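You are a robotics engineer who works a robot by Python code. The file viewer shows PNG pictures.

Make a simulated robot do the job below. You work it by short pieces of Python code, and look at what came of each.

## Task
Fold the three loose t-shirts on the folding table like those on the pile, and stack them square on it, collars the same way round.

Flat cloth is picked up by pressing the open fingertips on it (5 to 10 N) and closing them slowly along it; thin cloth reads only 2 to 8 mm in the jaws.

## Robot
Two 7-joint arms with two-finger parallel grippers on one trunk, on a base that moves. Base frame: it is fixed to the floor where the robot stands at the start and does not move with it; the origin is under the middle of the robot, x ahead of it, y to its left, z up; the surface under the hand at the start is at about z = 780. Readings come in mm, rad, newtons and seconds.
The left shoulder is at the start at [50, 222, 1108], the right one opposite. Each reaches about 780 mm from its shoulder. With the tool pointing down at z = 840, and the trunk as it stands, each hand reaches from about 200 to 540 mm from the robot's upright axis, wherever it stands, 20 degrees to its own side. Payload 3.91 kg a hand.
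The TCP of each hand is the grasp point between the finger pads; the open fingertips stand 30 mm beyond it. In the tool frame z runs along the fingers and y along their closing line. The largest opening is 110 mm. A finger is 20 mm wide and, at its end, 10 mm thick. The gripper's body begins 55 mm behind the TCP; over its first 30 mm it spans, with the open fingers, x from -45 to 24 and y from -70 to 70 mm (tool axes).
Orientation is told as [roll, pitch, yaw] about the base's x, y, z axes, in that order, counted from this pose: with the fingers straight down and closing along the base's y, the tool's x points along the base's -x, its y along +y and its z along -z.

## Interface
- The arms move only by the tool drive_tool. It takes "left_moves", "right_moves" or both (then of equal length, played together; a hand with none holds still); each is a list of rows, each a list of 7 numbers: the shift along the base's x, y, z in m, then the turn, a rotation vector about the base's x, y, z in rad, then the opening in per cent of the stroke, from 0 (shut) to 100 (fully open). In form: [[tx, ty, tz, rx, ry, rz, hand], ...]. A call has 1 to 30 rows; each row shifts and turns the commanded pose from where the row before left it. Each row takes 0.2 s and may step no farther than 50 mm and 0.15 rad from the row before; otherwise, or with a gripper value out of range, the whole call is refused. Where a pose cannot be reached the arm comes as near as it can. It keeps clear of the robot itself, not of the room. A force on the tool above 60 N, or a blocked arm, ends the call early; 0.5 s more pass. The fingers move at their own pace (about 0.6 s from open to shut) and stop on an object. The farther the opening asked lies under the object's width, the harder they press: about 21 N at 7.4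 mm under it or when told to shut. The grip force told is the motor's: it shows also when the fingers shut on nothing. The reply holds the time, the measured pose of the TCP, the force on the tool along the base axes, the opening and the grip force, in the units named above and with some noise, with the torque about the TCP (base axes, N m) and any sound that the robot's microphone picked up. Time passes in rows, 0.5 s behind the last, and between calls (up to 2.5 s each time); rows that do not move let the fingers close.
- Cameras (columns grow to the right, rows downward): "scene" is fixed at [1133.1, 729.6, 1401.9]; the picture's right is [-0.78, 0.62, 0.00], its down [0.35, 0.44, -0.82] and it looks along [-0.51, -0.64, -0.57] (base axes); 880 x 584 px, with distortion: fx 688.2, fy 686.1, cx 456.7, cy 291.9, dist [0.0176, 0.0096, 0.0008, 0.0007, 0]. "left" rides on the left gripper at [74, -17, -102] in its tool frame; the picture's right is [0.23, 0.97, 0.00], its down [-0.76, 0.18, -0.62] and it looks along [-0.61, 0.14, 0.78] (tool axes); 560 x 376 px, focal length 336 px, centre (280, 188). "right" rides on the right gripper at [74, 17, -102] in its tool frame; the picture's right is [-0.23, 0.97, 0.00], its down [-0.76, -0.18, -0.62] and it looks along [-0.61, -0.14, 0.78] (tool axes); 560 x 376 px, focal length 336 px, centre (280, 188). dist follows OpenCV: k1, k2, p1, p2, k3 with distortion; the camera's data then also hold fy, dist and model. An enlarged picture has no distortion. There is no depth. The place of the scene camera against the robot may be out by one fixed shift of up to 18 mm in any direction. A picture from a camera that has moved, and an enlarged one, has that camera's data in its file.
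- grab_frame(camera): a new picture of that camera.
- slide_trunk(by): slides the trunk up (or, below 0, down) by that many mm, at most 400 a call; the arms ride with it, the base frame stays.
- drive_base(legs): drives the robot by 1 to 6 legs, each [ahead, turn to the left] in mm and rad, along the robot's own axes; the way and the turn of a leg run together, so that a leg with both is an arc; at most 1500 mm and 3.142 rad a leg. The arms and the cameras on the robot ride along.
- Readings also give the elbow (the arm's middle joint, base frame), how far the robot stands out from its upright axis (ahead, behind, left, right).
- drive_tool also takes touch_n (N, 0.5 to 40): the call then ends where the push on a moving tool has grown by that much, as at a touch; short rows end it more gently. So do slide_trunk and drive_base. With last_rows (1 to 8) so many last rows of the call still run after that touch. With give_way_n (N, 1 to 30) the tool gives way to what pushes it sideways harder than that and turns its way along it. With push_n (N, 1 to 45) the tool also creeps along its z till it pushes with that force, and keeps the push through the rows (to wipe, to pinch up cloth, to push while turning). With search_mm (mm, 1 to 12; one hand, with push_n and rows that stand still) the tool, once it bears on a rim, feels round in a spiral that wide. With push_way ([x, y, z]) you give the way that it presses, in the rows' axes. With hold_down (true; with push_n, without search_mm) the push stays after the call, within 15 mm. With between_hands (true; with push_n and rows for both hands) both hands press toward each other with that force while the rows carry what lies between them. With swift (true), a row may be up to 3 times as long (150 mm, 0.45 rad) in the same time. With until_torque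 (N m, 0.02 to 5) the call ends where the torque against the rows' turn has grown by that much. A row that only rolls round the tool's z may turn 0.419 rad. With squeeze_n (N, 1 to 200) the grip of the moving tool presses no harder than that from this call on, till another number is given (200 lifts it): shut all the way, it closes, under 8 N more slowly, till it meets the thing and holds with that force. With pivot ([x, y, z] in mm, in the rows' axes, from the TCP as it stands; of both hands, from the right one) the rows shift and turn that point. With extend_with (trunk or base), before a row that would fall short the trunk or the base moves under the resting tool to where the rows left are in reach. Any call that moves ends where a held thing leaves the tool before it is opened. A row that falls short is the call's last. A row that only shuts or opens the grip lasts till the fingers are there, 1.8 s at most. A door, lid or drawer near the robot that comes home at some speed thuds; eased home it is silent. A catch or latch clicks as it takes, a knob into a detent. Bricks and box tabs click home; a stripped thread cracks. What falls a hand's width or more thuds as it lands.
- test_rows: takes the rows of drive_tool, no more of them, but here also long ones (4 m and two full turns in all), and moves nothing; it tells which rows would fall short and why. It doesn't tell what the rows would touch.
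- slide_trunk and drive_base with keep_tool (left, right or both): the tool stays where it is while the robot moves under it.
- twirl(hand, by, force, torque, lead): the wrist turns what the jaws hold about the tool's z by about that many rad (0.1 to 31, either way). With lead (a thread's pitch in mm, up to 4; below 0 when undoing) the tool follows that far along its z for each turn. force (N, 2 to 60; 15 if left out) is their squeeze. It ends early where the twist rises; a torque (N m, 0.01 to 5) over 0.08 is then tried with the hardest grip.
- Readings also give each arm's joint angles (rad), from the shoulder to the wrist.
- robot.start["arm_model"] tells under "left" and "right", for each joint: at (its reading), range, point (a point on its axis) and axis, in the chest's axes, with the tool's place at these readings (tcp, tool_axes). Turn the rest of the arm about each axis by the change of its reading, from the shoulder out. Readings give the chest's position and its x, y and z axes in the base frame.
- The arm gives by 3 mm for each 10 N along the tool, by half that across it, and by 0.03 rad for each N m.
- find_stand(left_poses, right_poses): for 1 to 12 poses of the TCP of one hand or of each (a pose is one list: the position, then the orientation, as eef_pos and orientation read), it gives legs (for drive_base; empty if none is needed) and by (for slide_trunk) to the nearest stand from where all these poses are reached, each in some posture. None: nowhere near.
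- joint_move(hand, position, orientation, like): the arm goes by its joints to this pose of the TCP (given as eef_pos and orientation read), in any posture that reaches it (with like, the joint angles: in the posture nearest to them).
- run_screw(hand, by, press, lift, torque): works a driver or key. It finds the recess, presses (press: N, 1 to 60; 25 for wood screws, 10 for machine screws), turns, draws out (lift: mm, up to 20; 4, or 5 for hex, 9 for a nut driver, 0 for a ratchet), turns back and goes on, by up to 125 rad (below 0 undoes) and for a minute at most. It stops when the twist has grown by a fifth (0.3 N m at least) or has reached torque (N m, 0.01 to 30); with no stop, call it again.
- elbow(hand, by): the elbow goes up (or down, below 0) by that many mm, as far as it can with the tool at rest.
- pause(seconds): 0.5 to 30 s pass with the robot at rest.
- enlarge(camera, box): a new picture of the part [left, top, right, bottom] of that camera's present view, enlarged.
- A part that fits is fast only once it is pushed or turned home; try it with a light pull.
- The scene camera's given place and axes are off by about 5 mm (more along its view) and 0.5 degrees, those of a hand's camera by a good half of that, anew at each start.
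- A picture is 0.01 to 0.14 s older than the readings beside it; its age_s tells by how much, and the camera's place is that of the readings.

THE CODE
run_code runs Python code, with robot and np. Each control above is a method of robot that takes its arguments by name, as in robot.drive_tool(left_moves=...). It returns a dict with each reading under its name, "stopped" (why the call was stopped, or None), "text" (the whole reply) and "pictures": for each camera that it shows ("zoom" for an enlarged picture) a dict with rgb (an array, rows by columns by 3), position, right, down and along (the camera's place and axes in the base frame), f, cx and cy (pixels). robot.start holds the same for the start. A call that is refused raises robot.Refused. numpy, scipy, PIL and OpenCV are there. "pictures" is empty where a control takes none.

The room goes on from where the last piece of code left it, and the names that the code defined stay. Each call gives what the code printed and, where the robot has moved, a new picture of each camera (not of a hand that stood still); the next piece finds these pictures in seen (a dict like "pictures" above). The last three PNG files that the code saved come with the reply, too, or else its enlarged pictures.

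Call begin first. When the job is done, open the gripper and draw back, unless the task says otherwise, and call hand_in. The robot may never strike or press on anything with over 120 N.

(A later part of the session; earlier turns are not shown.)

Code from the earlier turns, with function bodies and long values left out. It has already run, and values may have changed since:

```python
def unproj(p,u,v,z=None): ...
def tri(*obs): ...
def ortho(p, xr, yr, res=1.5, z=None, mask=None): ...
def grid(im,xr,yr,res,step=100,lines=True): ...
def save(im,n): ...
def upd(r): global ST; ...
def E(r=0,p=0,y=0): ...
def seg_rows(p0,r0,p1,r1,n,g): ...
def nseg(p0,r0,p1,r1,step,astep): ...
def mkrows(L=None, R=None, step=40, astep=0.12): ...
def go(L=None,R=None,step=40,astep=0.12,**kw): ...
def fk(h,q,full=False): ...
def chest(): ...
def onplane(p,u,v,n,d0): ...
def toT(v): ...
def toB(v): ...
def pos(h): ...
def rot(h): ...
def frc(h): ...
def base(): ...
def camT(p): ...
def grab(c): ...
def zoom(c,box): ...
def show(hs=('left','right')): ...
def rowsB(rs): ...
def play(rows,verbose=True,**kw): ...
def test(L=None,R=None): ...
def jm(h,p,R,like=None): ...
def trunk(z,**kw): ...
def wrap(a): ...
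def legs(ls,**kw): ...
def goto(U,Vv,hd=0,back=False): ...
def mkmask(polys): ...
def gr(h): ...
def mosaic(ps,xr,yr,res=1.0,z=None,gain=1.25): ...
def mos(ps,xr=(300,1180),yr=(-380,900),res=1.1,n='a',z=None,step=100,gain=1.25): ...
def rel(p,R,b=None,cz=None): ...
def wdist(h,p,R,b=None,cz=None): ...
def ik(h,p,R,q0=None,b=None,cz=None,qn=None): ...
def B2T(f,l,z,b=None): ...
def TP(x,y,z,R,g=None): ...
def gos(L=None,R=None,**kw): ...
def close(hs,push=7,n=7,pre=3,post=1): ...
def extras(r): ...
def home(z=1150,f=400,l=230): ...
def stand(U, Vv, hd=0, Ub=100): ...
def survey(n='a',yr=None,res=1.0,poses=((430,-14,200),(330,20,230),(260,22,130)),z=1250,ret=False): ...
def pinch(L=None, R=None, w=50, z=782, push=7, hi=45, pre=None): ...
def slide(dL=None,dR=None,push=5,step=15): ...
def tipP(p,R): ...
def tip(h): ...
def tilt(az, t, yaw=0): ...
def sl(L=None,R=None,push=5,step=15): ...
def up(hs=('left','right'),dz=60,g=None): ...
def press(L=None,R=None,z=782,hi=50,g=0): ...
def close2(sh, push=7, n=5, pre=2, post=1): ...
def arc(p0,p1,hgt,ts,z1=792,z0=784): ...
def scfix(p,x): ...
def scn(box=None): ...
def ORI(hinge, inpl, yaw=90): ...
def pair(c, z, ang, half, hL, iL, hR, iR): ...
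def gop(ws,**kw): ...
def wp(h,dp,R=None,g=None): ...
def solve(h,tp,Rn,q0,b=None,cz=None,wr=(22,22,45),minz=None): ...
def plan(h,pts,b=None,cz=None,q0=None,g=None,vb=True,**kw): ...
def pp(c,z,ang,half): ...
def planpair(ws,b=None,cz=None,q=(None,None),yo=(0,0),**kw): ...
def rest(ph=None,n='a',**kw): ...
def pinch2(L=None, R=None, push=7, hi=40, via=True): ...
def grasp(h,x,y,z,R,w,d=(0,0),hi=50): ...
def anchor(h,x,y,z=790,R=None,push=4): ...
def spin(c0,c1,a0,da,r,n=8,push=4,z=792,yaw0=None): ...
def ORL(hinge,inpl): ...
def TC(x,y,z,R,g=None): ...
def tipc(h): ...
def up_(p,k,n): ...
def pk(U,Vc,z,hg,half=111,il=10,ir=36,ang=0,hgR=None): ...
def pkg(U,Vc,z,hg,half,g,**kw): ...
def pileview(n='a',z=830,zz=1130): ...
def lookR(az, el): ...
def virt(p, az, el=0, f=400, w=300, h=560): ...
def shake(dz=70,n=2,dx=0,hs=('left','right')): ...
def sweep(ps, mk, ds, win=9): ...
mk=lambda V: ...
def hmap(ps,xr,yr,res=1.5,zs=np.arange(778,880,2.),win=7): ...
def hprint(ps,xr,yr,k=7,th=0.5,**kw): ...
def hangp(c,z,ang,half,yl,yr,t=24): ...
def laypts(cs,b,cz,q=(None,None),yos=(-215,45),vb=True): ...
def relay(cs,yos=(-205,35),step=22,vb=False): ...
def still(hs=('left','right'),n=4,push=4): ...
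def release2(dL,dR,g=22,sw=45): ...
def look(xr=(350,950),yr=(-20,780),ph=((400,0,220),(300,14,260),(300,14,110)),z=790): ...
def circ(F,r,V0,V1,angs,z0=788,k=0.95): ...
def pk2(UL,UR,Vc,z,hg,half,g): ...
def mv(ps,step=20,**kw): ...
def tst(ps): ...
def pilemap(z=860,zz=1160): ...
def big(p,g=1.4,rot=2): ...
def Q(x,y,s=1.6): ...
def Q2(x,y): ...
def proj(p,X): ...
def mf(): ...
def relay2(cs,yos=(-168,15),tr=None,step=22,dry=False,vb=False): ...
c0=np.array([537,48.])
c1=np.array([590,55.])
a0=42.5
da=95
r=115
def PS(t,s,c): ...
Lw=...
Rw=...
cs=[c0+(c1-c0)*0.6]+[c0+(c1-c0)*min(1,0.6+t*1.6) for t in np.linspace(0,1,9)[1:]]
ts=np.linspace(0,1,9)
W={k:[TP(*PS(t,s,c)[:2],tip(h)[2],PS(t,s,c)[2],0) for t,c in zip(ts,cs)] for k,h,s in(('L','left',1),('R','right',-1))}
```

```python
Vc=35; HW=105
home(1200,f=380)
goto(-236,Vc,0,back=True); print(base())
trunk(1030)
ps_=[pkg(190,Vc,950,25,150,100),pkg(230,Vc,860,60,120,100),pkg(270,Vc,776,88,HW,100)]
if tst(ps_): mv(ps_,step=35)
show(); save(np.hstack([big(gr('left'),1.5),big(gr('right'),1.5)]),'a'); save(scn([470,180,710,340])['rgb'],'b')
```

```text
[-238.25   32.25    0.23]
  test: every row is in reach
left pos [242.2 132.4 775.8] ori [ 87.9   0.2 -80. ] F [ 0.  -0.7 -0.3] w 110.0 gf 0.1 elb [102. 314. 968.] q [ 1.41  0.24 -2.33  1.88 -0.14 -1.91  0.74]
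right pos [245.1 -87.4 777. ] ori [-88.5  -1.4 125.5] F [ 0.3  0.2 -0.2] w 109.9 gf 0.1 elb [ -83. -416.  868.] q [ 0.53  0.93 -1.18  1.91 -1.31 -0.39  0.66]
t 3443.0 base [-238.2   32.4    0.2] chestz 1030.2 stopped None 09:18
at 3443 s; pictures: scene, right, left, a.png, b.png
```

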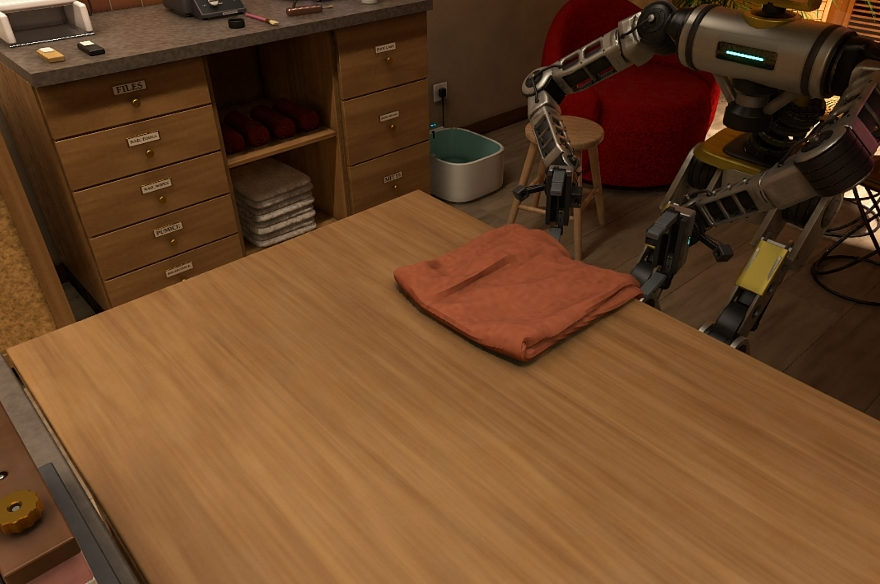

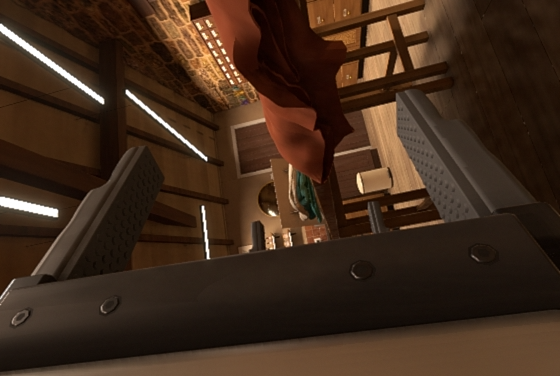

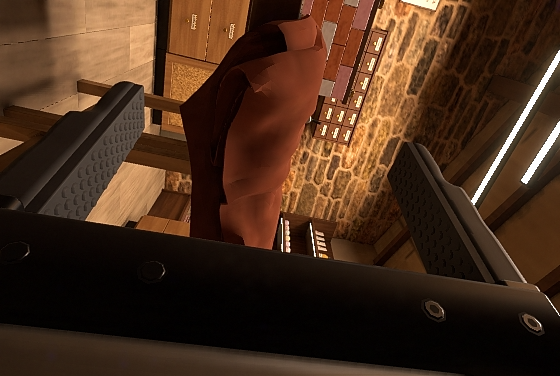

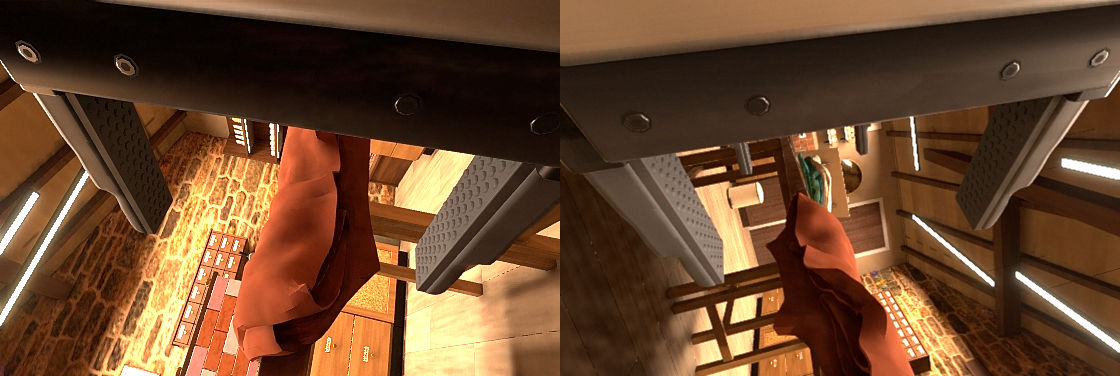

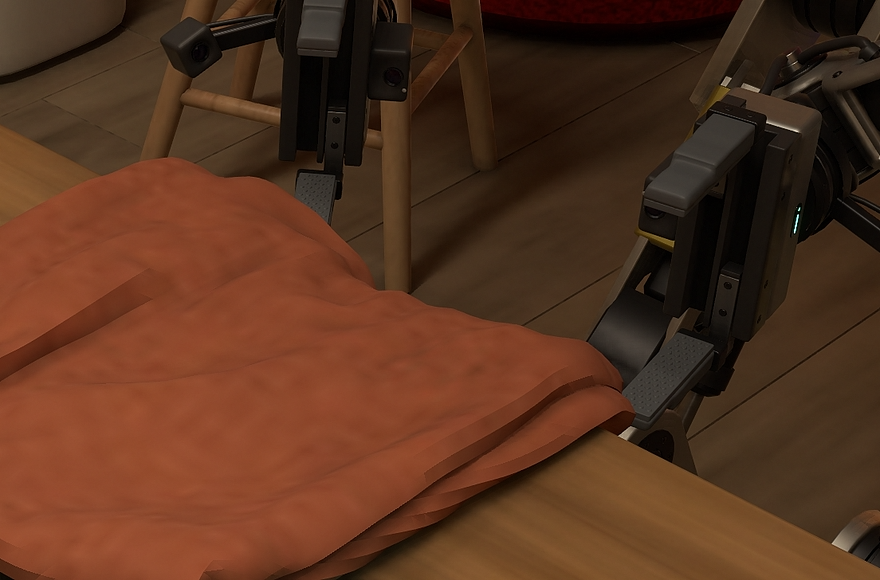

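```python
mv([pk2(357,353,Vc,771,88,HW,100)],step=12,touch_n=8); show()
mv([pk2(357,353,Vc,833,88,HW,100)],step=12,touch_n=8); show()
save(np.hstack([big(gr('left'),1.5),big(gr('right'),1.5)]),'a'); save(scn([470,180,710,340])['rgb'],'b')
```

```text
left pos [326.  134.3 771. ] ori [ 87.9   0.2 -80. ] F [-0.5 -0.5  0. ] w 110.0 gf 0.0 elb [ 91. 331. 949.] q [ 1.32  0.31 -2.13  1.59 -0.25 -1.59  0.6 ]
right pos [329.  -88.2 771.6] ori [-88.4  -0.9 126.6] F [ 0.2  0.4 -0.1] w 109.9 gf 0.0 elb [ -32. -379.  862.] q [ 0.69  0.77 -1.18  1.58 -1.66 -0.25  1.08]
t 3447.6 base [-238.2   32.4    0.2] chestz 1030.9 stopped None 09:18
left pos [326.8 135.3 834.7] ori [ 88.1   0.6 -80. ] F [0.2 0.4 0.6] w 110.0 gf 0.0 elb [ 93. 350. 985.] q [ 1.45  0.37 -2.07  1.75 -0.18 -1.62  0.5 ]
right pos [328.3 -88.3 832.3] ori [-88.2  -1.4 125.9] F [ 0.3 -0.4  0.2] w 109.9 gf 0.1 elb [ -22. -401.  897.] q [ 0.84  0.86 -1.25  1.74 -1.02 -0.26  0.57]
t 3451.2 base [-238.2   32.4    0.2] chestz 1028.2 stopped None 09:19
at 3451 s; pictures: scene, right, left, a.png, b.png
```

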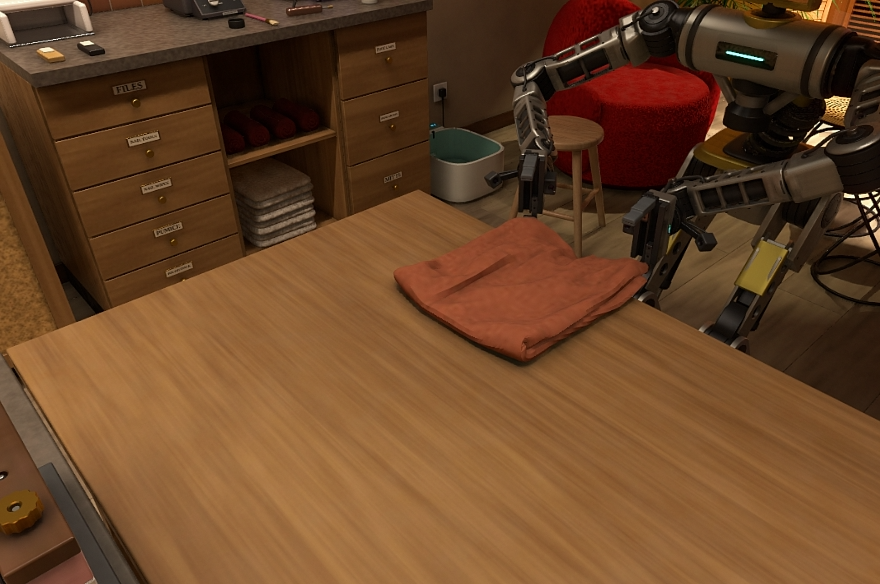

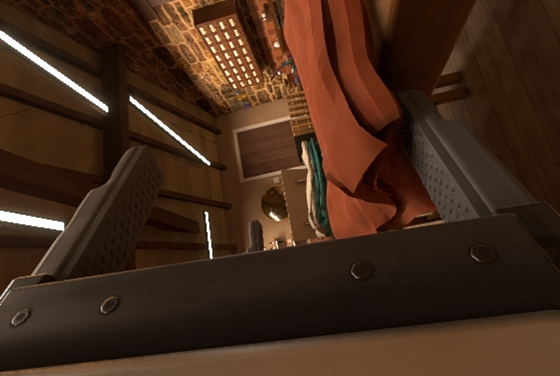

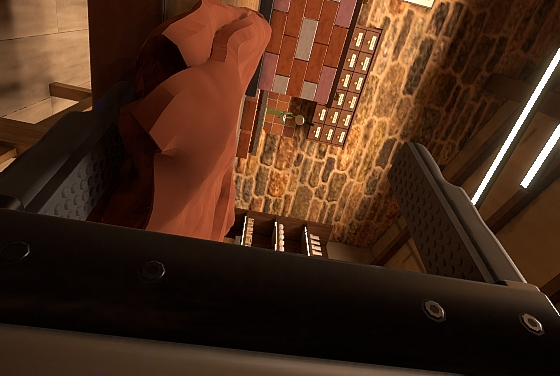

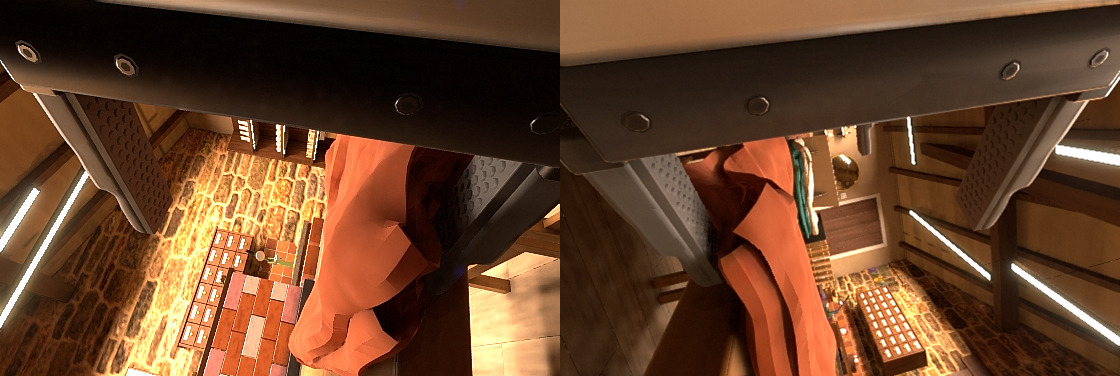

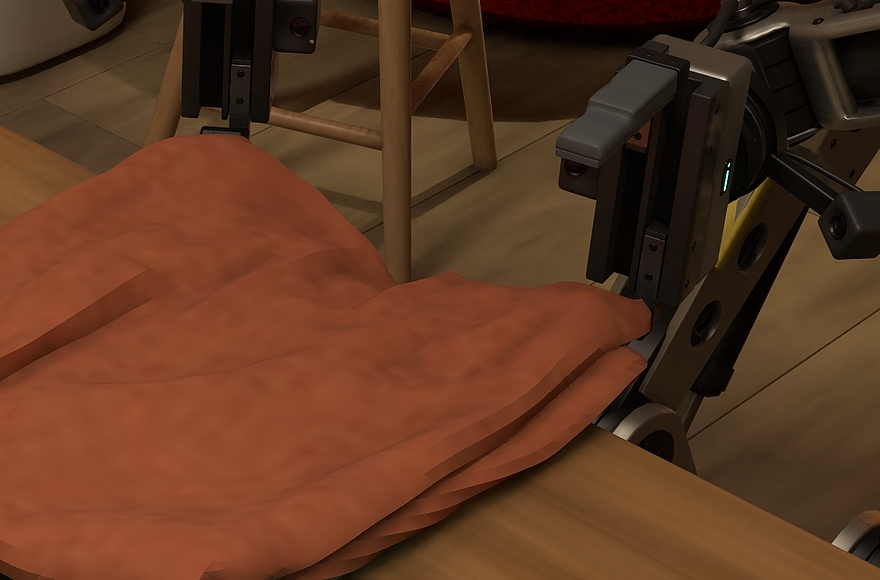

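```python
rows=[[0,0,-0.007,0,0,0,float(g)] for g in np.linspace(100,0,8)[1:]]+[[0,0,0,0,0,0,0]]*2
play({'left':rows,'right':rows}); show()
mv([pk(356,Vc,830,82,HW)],step=15); show()
save(np.hstack([big(gr('left'),1.5),big(gr('right'),1.5)]),'a'); save(scn([440,160,710,340])['rgb'],'b')
```

```text
left pos [325.5 135.5 785.5] ori [ 88.5   0.5 -80. ] F [-0.1  0.3  0.9] w 8.2 gf 11.8 elb [ 95. 335. 954.] q [ 1.35  0.32 -2.12  1.63 -0.23 -1.61  0.58]
right pos [328.4 -88.1 784.9] ori [-88.3  -1.4 126. ] F [-0.  -0.4  0.3] w 8.2 gf 5.6 elb [ -43. -377.  846.] q [ 0.62  0.75 -1.04  1.63 -1.5  -0.17  0.87]
t 3453.1 base [-238.2   32.4    0.2] chestz 1027.5 stopped None 09:20
left pos [327.8 134.7 833.6] ori [ 82.2   1.5 -80.1] F [ 0.6  0.2 -0.5] w 8.1 gf 12.5 elb [ 94. 356. 992.] q [ 1.46  0.39 -2.03  1.77 -0.07 -1.57  0.44]
right pos [332.4 -85.7 832.5] ori [-83.3  -4.4 125.5] F [-0.4  0.7 -0.5] w 8.2 gf 5.4 elb [ -10. -404.  921.] q [ 1.    0.88 -1.4   1.76 -0.72 -0.27  0.43]
t 3454.5 base [-238.2   32.4    0.2] chestz 1029.0 stopped None 09:20
at 3455 s; pictures: scene, right, left, a.png, b.png
```

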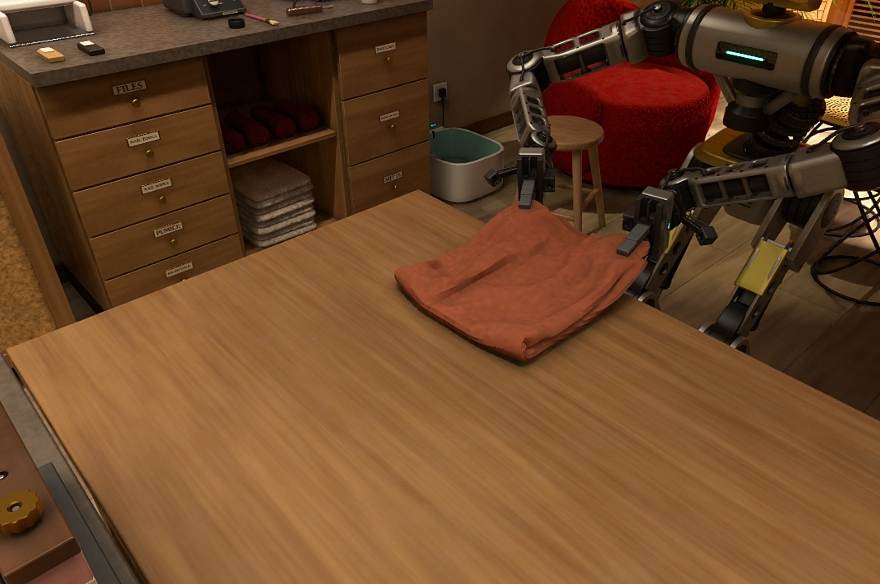

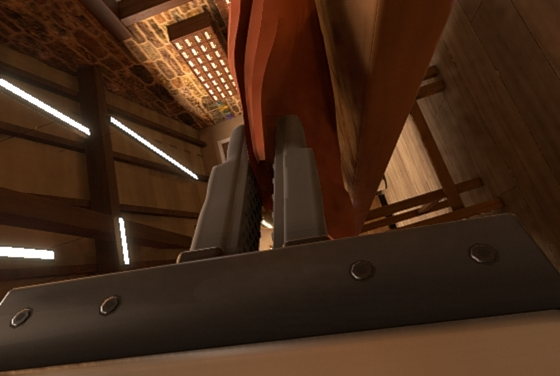

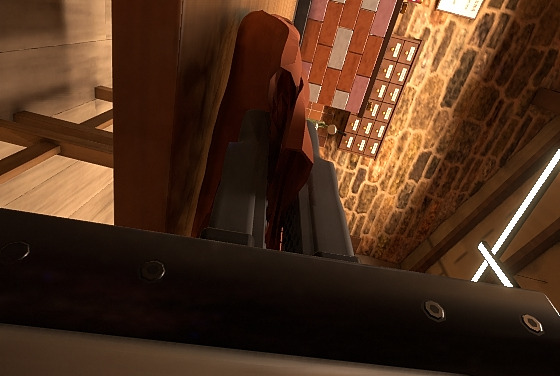

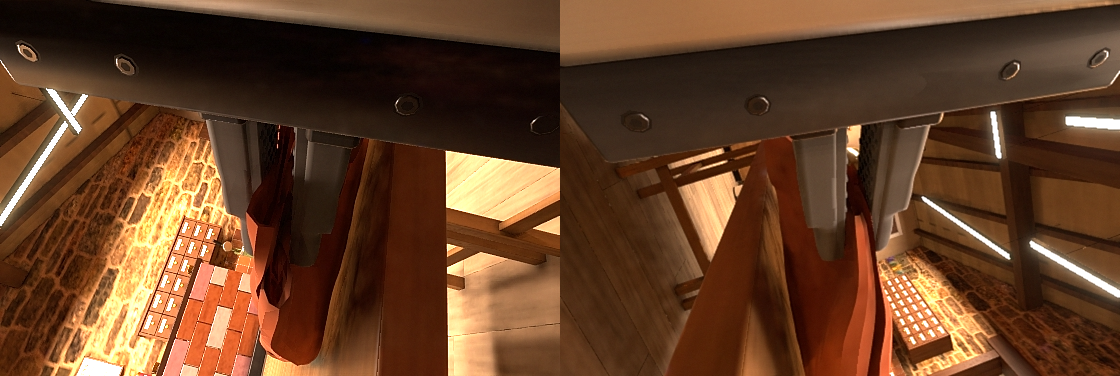

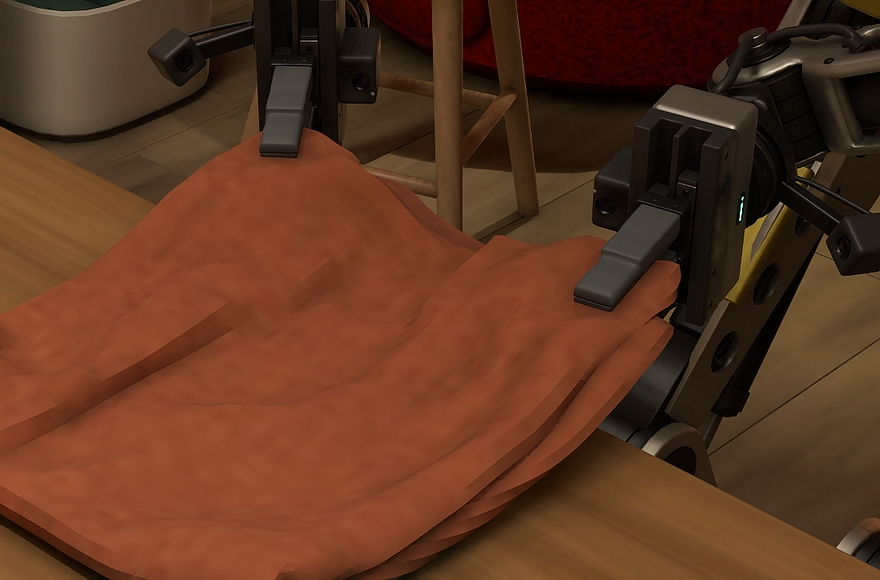

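```python
HW=108
mv([pk(372,Vc,890,68,107),pk(390,Vc,950,55,HW)],step=20); show()
trunk(1240); show()
save(scn([420,0,760,300])['rgb'],'b')
```

```text
left pos [366.5 137.4 966.5] ori [ 54.9   5.8 -81.9] F [-0.4 -0.5 -1.5] w 8.1 gf 11.5 elb [  86.  365. 1091.] q [ 1.81  0.43 -1.73  1.64  0.82 -1.38 -0.17]
right pos [370.  -92.9 963.3] ori [-60.5 -19.8 120.7] F [ 0.  -0.7 -1.1] w 8.2 gf 5.2 elb [  21. -344. 1175.] q [ 2.24  0.6  -2.51  1.63  0.46  0.08  0.47]
t 3456.8 base [-238.3   32.3    0.2] chestz 1028.8 stopped None 09:21
left pos [ 365.7  137.9 1177.9] ori [ 55.1   5.7 -81.9] F [ 0.2 -0.8 -0.6] w 8.2 gf 12.6 elb [  87.  361. 1305.] q [ 1.8   0.43 -1.72  1.64  0.81 -1.39 -0.16]
right pos [ 369.7  -92.3 1171.9] ori [-60.5 -19.7 120.8] F [ 0.4 -0.  -1.2] w 8.1 gf 5.4 elb [  25. -348. 1382.] q [ 2.23  0.6  -2.5   1.64  0.45  0.08  0.46]
t 3459.9 base [-238.2   32.4    0.2] chestz 1240.5 stopped None 09:21
at 3460 s; pictures: scene, right, left, b.png
```

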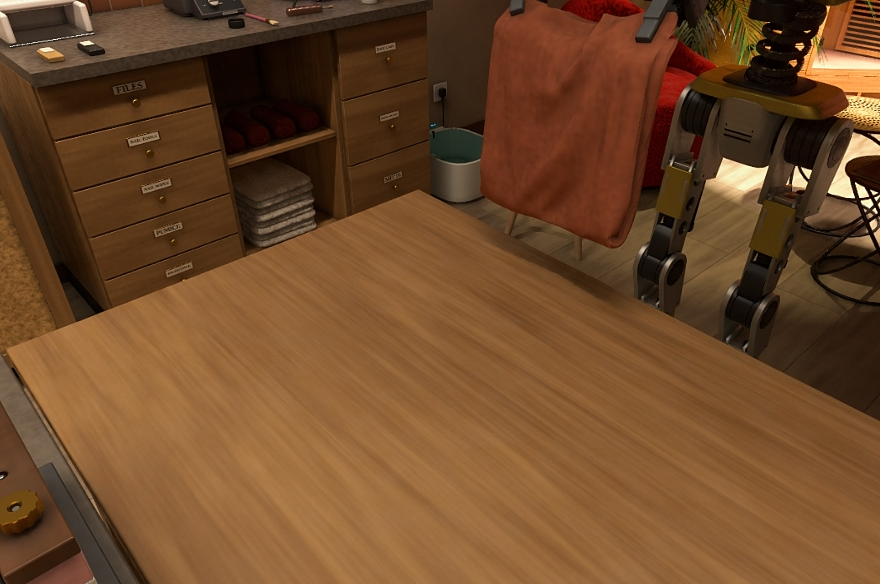

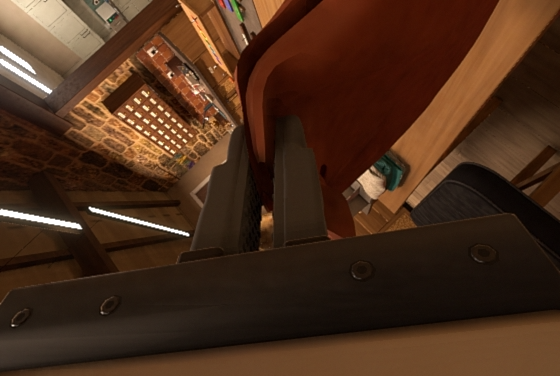

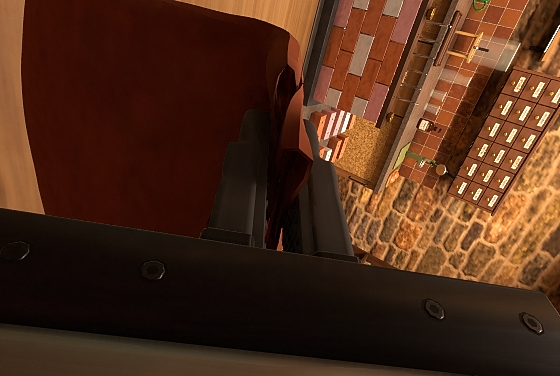

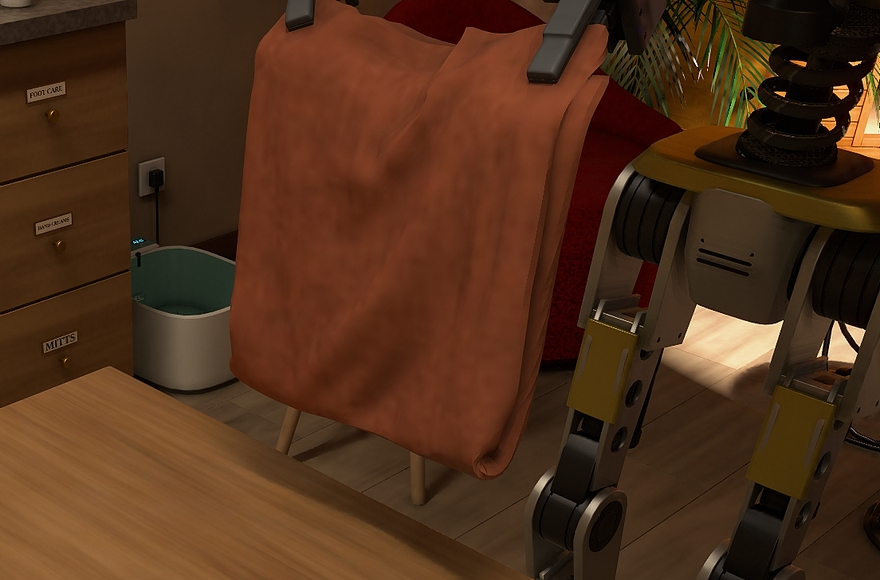

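```python
ps_=[pk(330,Vc,1185,35,HW),pk(230,Vc,1215,10,HW)]
if tst(ps_): mv(ps_,step=18)
show()
save(scn([480,0,880,266])['rgb'],'b')
```

```text
test: every row is in reach
left pos [ 226.   138.7 1244.6] ori [ 10.4   9.7 -88.1] F [ 0.3  0.3 -0.7] w 7.9 gf 11.2 elb [  63.  359. 1376.] q [ 2.08  0.41 -1.63  1.55  1.79 -1.81 -0.44]
right pos [ 226.   -90.4 1241.6] ori [-12.5 -35.2  96.9] F [-0.6 -0.6 -1.4] w 8.1 gf 5.2 elb [ -34. -372. 1425.] q [ 2.51  0.71 -2.37  1.72 -0.46  0.94  2.02]
t 3463.7 base [-238.1   32.3    0.2] chestz 1240.0 stopped None 09:23
at 3464 s; pictures: scene, right, left, b.png
```

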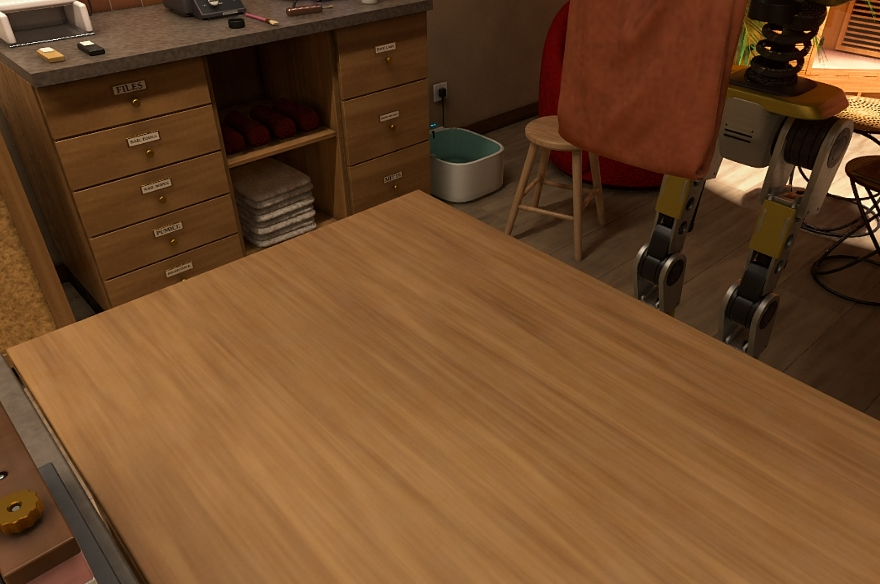

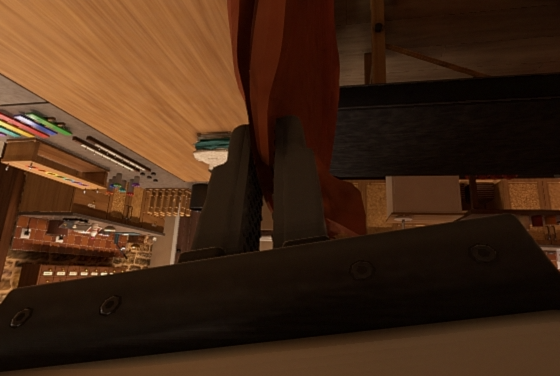

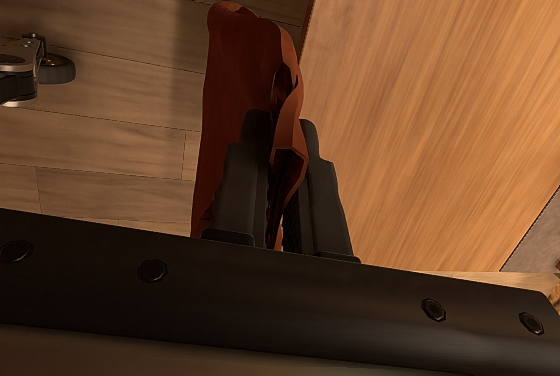

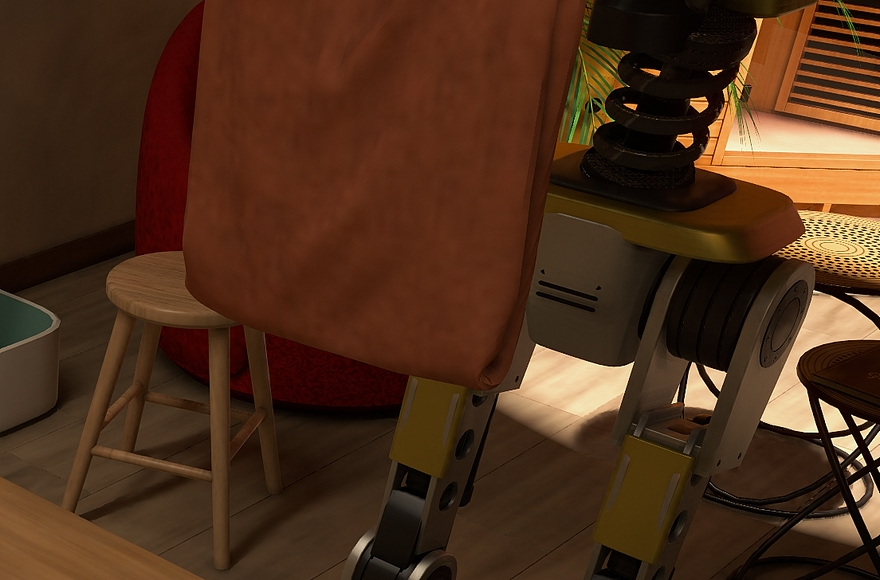

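```python
p=scn()
for u,v in [(566,138),(620,160),(660,172),(700,177),(712,172),(560,125)]:
    print((u,v),onplane(p,u,v,[1,0,0],238))
print(tip('left').round(0),tip('right').round(0))
goto(55,565,13); print(base()); show()
```

```text
(566, 138) [238. -88. 930.]
(620, 160) [238.  30. 926.]
(660, 172) [238. 107. 930.]
(700, 177) [238. 176. 945.]
(712, 172) [238. 193. 959.]
(560, 125) [ 238. -104.  950.]
[ 231.  144. 1212.] [ 230.  -73. 1210.]
[ 60.86 566.73  12.66]
left pos [ 485.1  769.5 1244. ] ori [ 10.3   9.7 -75.7] F [ 0.2 -1.1 -0.6] w 7.7 gf 11.3 elb [ 278.  949. 1372.] q [ 2.07  0.41 -1.62  1.54  1.79 -1.81 -0.45]
right pos [ 536.3  544.9 1241.1] ori [-12.4 -35.4 109.6] F [ 0.1 -0.2 -1.4] w 8.0 gf 4.8 elb [ 348.  215. 1421.] q [ 2.51  0.71 -2.37  1.72 -0.45  0.94  2.02]
t 3474.1 base [ 60.9 566.7  12.7] chestz 1241.4 stopped None 09:24
at 3474 s; pictures: scene, right, left
```

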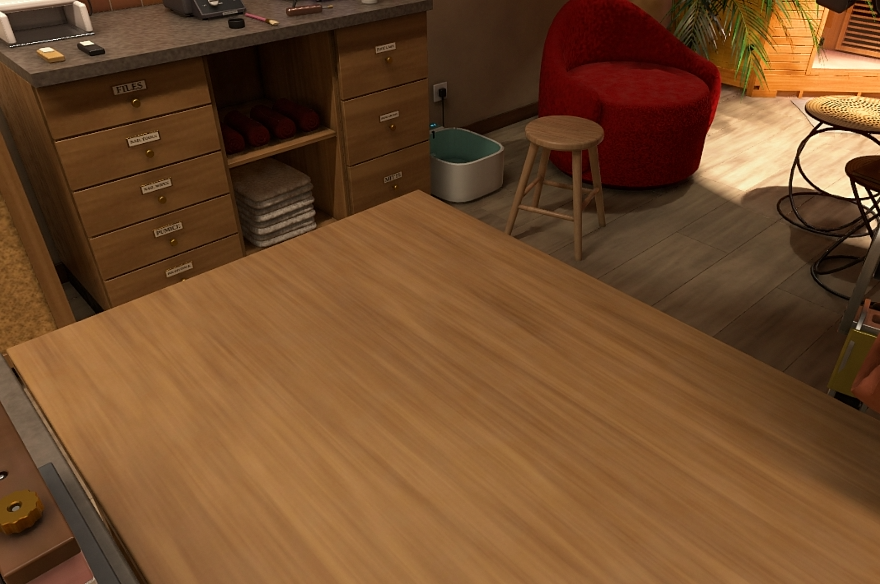

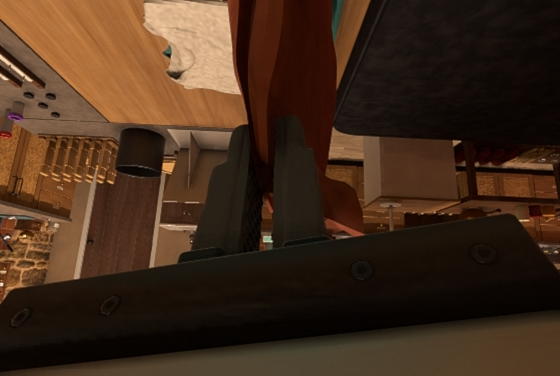

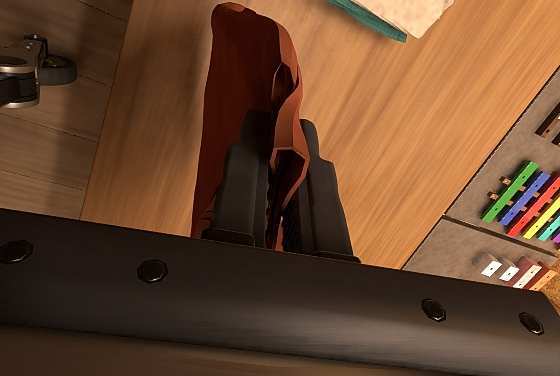

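```python
legs([[(166-base()[0])/np.cos(np.radians(base()[2])),0]]); print(base())
Vp=1017
ps_=[pk(540,860,1215,3,HW,ang=6),pk(432,Vp,1205,-12,HW)]
if tst(ps_): mv(ps_,step=20)
show()
save(np.hstack([big(gr('left'),1.3),big(gr('right'),1.3)]),'a')
```

```text
[158.98 591.24  12.95]
  test: every row is in reach
left pos [ 439.1 1119.7 1232.2] ori [-12.4  10.1 -92. ] F [ 0.7 -1.1 -0.4] w 7.7 gf 11.0 elb [ 196. 1093. 1347.] q [ 2.47  1.13 -2.2   1.53  1.74 -2.01 -1.54]
right pos [ 437.1  892.4 1227.9] ori [ 15.2 -35.   81. ] F [-0.   1.3 -0.9] w 8.0 gf 4.7 elb [ 422.  506. 1462.] q [ 2.47 -0.23 -2.07  1.44 -0.09  0.65  2.81]
t 3481.8 base [159.3 591.3  12.9] chestz 1243.3 stopped None 09:27
at 3482 s; pictures: scene, right, left, a.png
```

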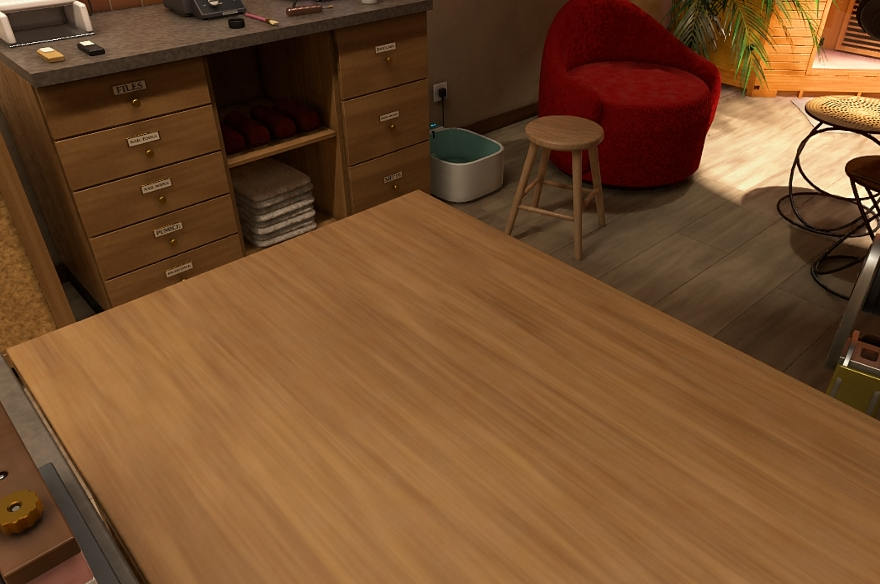

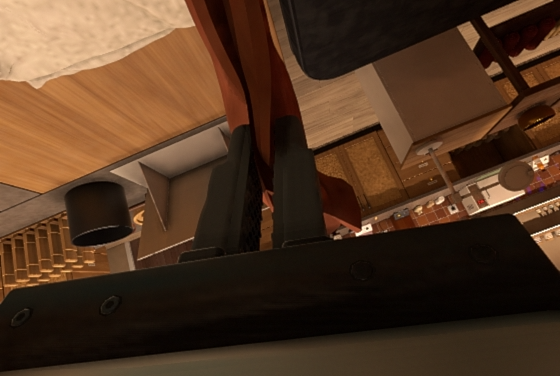

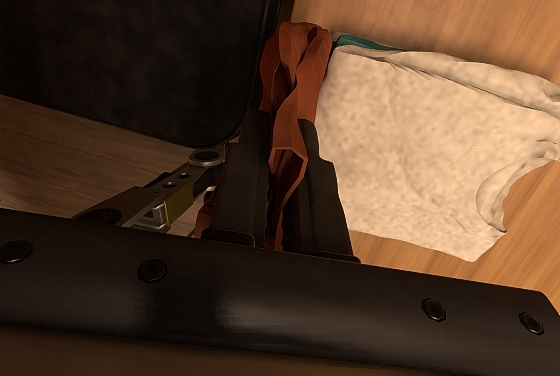

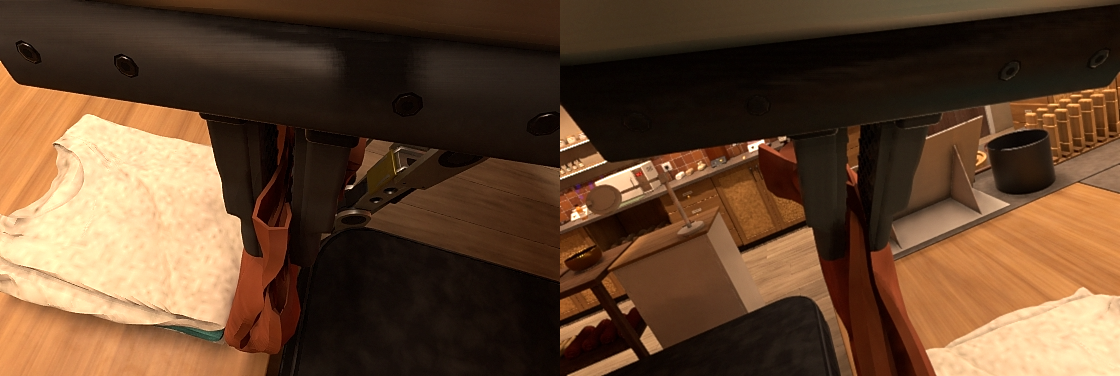

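```python
a=gr('left')
for u,v,z in [(265,55,925),(285,24,925),(310,24,925),(330,36,925),(340,45,868),(350,33,840)]:
    print((u,v),onplane(a,u,v,[0,0,1],z))
save(zoom('left',[230,0,410,120])['rgb'],'a')
path1=[pk(434,Vp,1157,-12,HW),pk(467,Vp,1135,-12,HW),pk(527,Vp,1090,-8,HW),pk(582,Vp,1037,0,HW)]
tst(path1)
```

```text
(265, 55) [ 368. 1123.  925.]
(285, 24) [ 384. 1161.  925.]
(310, 24) [ 412. 1168.  925.]
(330, 36) [ 437. 1161.  925.]
(340, 45) [ 452. 1152.  868.]
(350, 33) [ 460. 1169.  840.]
  test: every row is in reach
at 3483 s; pictures: scene, a.png
```

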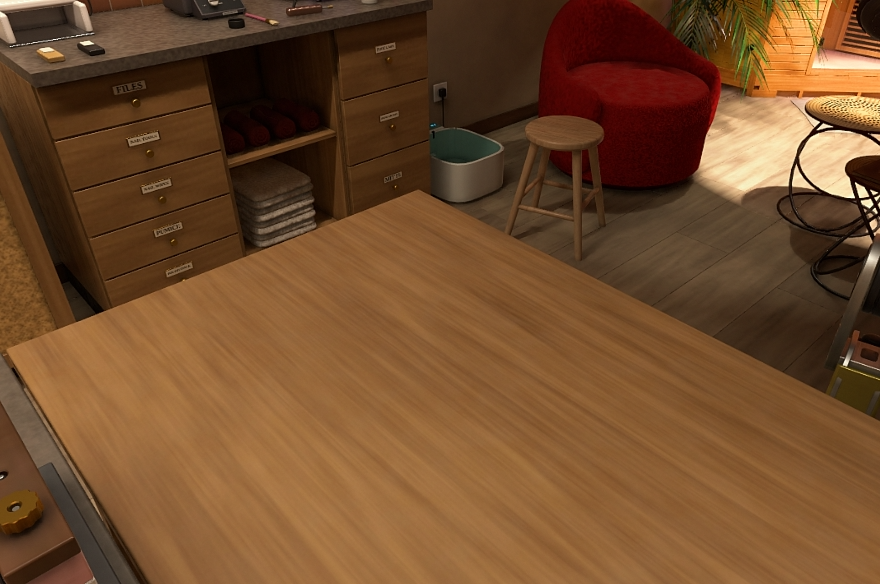

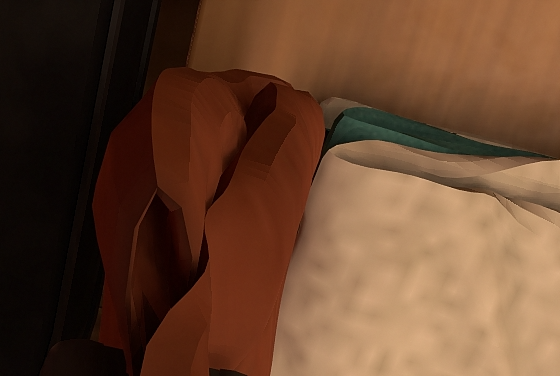

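```python
mv([pk(447,Vp,1190,-12,HW),pk(448,Vp,1158,-12,HW)],step=12)
save(zoom('left',[200,0,440,160])['rgb'],'a')
mv([pk(474,Vp,1136,-12,HW),pk(532,Vp,1091,-8,HW)],step=15); show()
a=gr('left'); save(big(a,1.1),'b')
```

```text
left pos [ 537.6 1118.7 1120.7] ori [ -8.2  10.1 -91.3] F [ 0.3 -0.5 -1.1] w 7.7 gf 11.1 elb [ 279. 1081. 1323.] q [ 2.07  0.95 -2.15  1.32  1.72 -1.64 -1.53]
right pos [ 536.3  891.  1115.8] ori [  9.6 -35.1  84.2] F [-0.9  0.3 -0.3] w 8.0 gf 5.1 elb [ 481.  528. 1386.] q [ 2.15 -0.26 -2.26  1.27 -0.19  0.56  2.6 ]
t 3486.9 base [159.3 591.3  12.9] chestz 1243.2 stopped None 09:30
at 3487 s; pictures: scene, right, left, a.png, b.png
```

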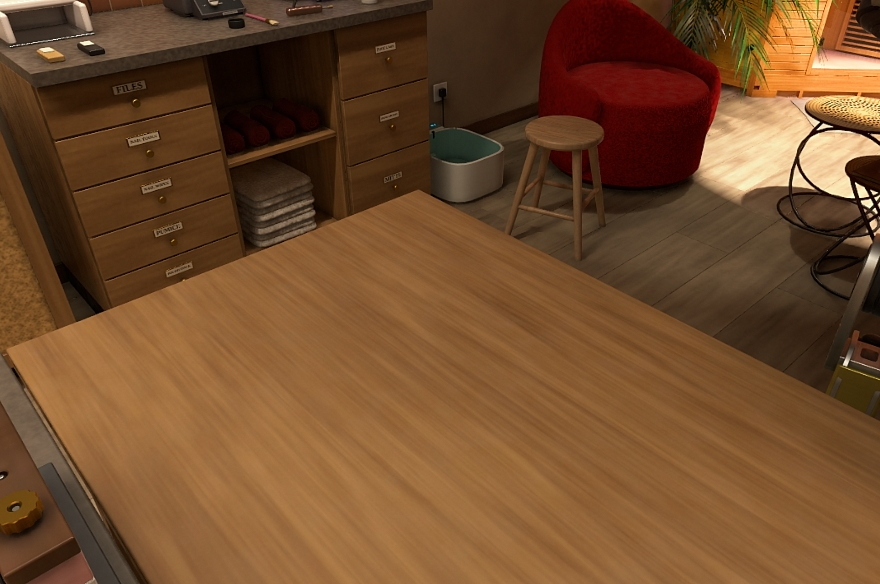

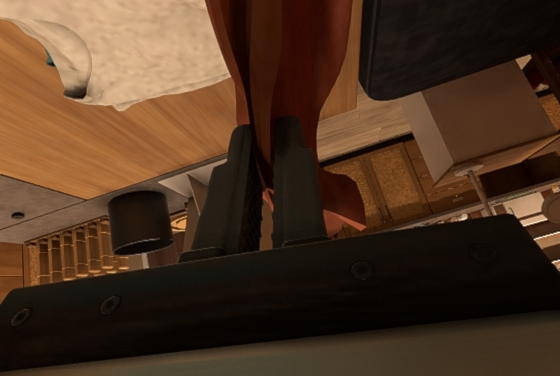

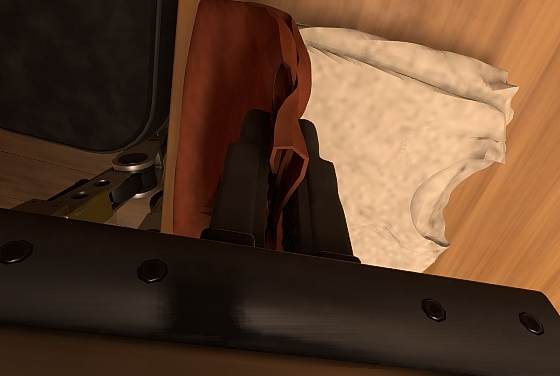

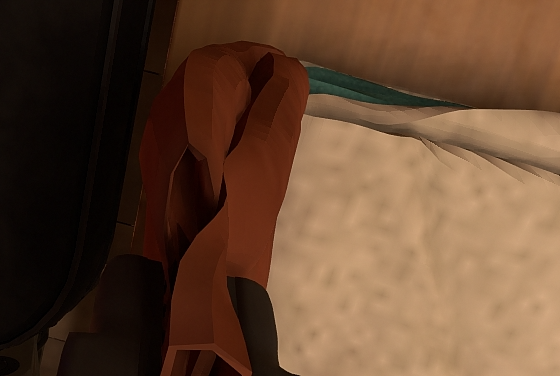

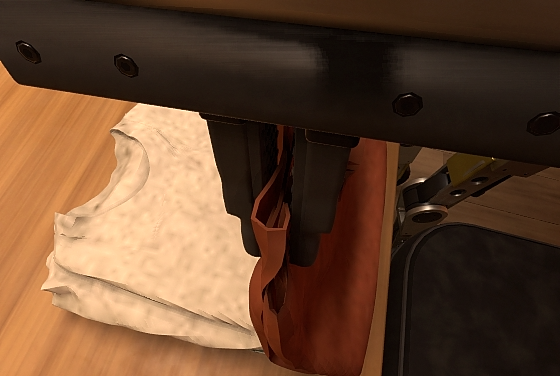

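```python
for u,v,z in [(200,2,880),(183,100,880),(174,220,880)]: print((u,v),onplane(a,u,v,[0,0,1],z))
mv([pk(587,Vp,1038,0,HW)],step=15)
trunk(1080,keep_tool='both'); show()
path2=[pk(646,Vp,975,5,HW,il=12,ir=38),pk(688,Vp,930,8,HW,il=15,ir=41),pk(711,Vp,908,8,HW,il=15,ir=42)]
tst(path2)
a=gr('left')
```

```text
(200, 2) [ 425. 1161.  880.]
(183, 100) [ 418. 1064.  880.]
(174, 220) [421. 905. 880.]
left pos [ 585.1 1118.8 1069.6] ori [ -0.1  10.  -89.9] F [ 0.  -0.9 -0.7] w 7.7 gf 11.4 elb [ 305. 1051. 1200.] q [ 2.17  0.77 -2.08  1.    1.78 -1.74 -1.66]
right pos [ 585.4  891.  1063.3] ori [  0.2 -36.3  90.3] F [-0.3  0.6 -0.6] w 8.0 gf 4.5 elb [ 460.  522. 1252.] q [ 2.26 -0.25 -2.21  1.03 -0.22  0.83  2.57]
t 3492.6 base [159.3 591.3  12.9] chestz 1077.4 stopped None 09:33
  test: every row is in reach
at 3493 s; pictures: scene, right, left
```

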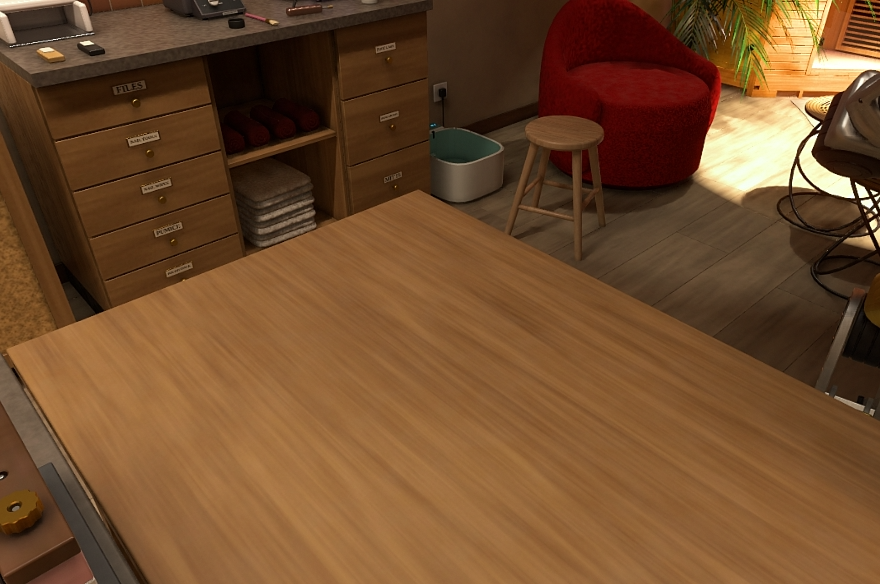

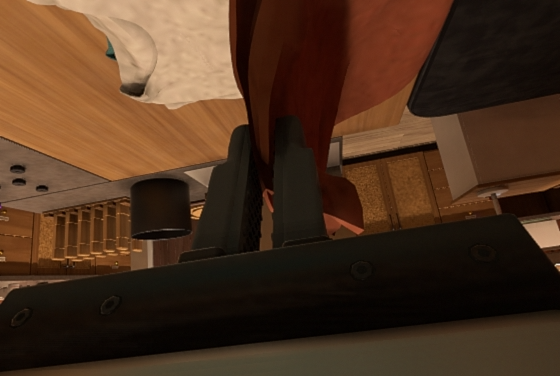

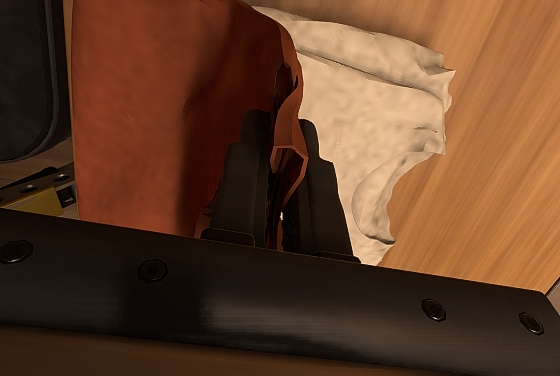

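```python
for u,v,z in [(73,5,890),(72,100,890),(78,215,890)]: print((u,v),onplane(a,u,v,[0,0,1],z))
mv(path2[:2],step=15); show()
a=gr('left'); save(np.hstack([big(a,1.2),big(gr('right'),1.2)]),'a')
```

```text
(73, 5) [ 429. 1141.  890.]
(72, 100) [ 424. 1067.  890.]
(78, 215) [423. 947. 890.]
left pos [ 684.5 1118.7  957.2] ori [  8.4  14.7 -88. ] F [-0.8  0.1 -0.4] w 8.1 gf 11.5 elb [ 375. 1017. 1144.] q [ 1.86  0.57 -2.07  0.74  1.74 -1.36 -1.65]
right pos [686.7 888.4 952.2] ori [-10.8 -40.5  97. ] F [-0.2 -0.1 -0.2] w 8.1 gf 4.9 elb [ 513.  525. 1146.] q [ 1.85 -0.22 -2.16  0.79 -0.55  0.68  2.38]
t 3495.7 base [159.3 591.3  12.9] chestz 1077.0 stopped None 09:37
at 3496 s; pictures: scene, right, left, a.png
```

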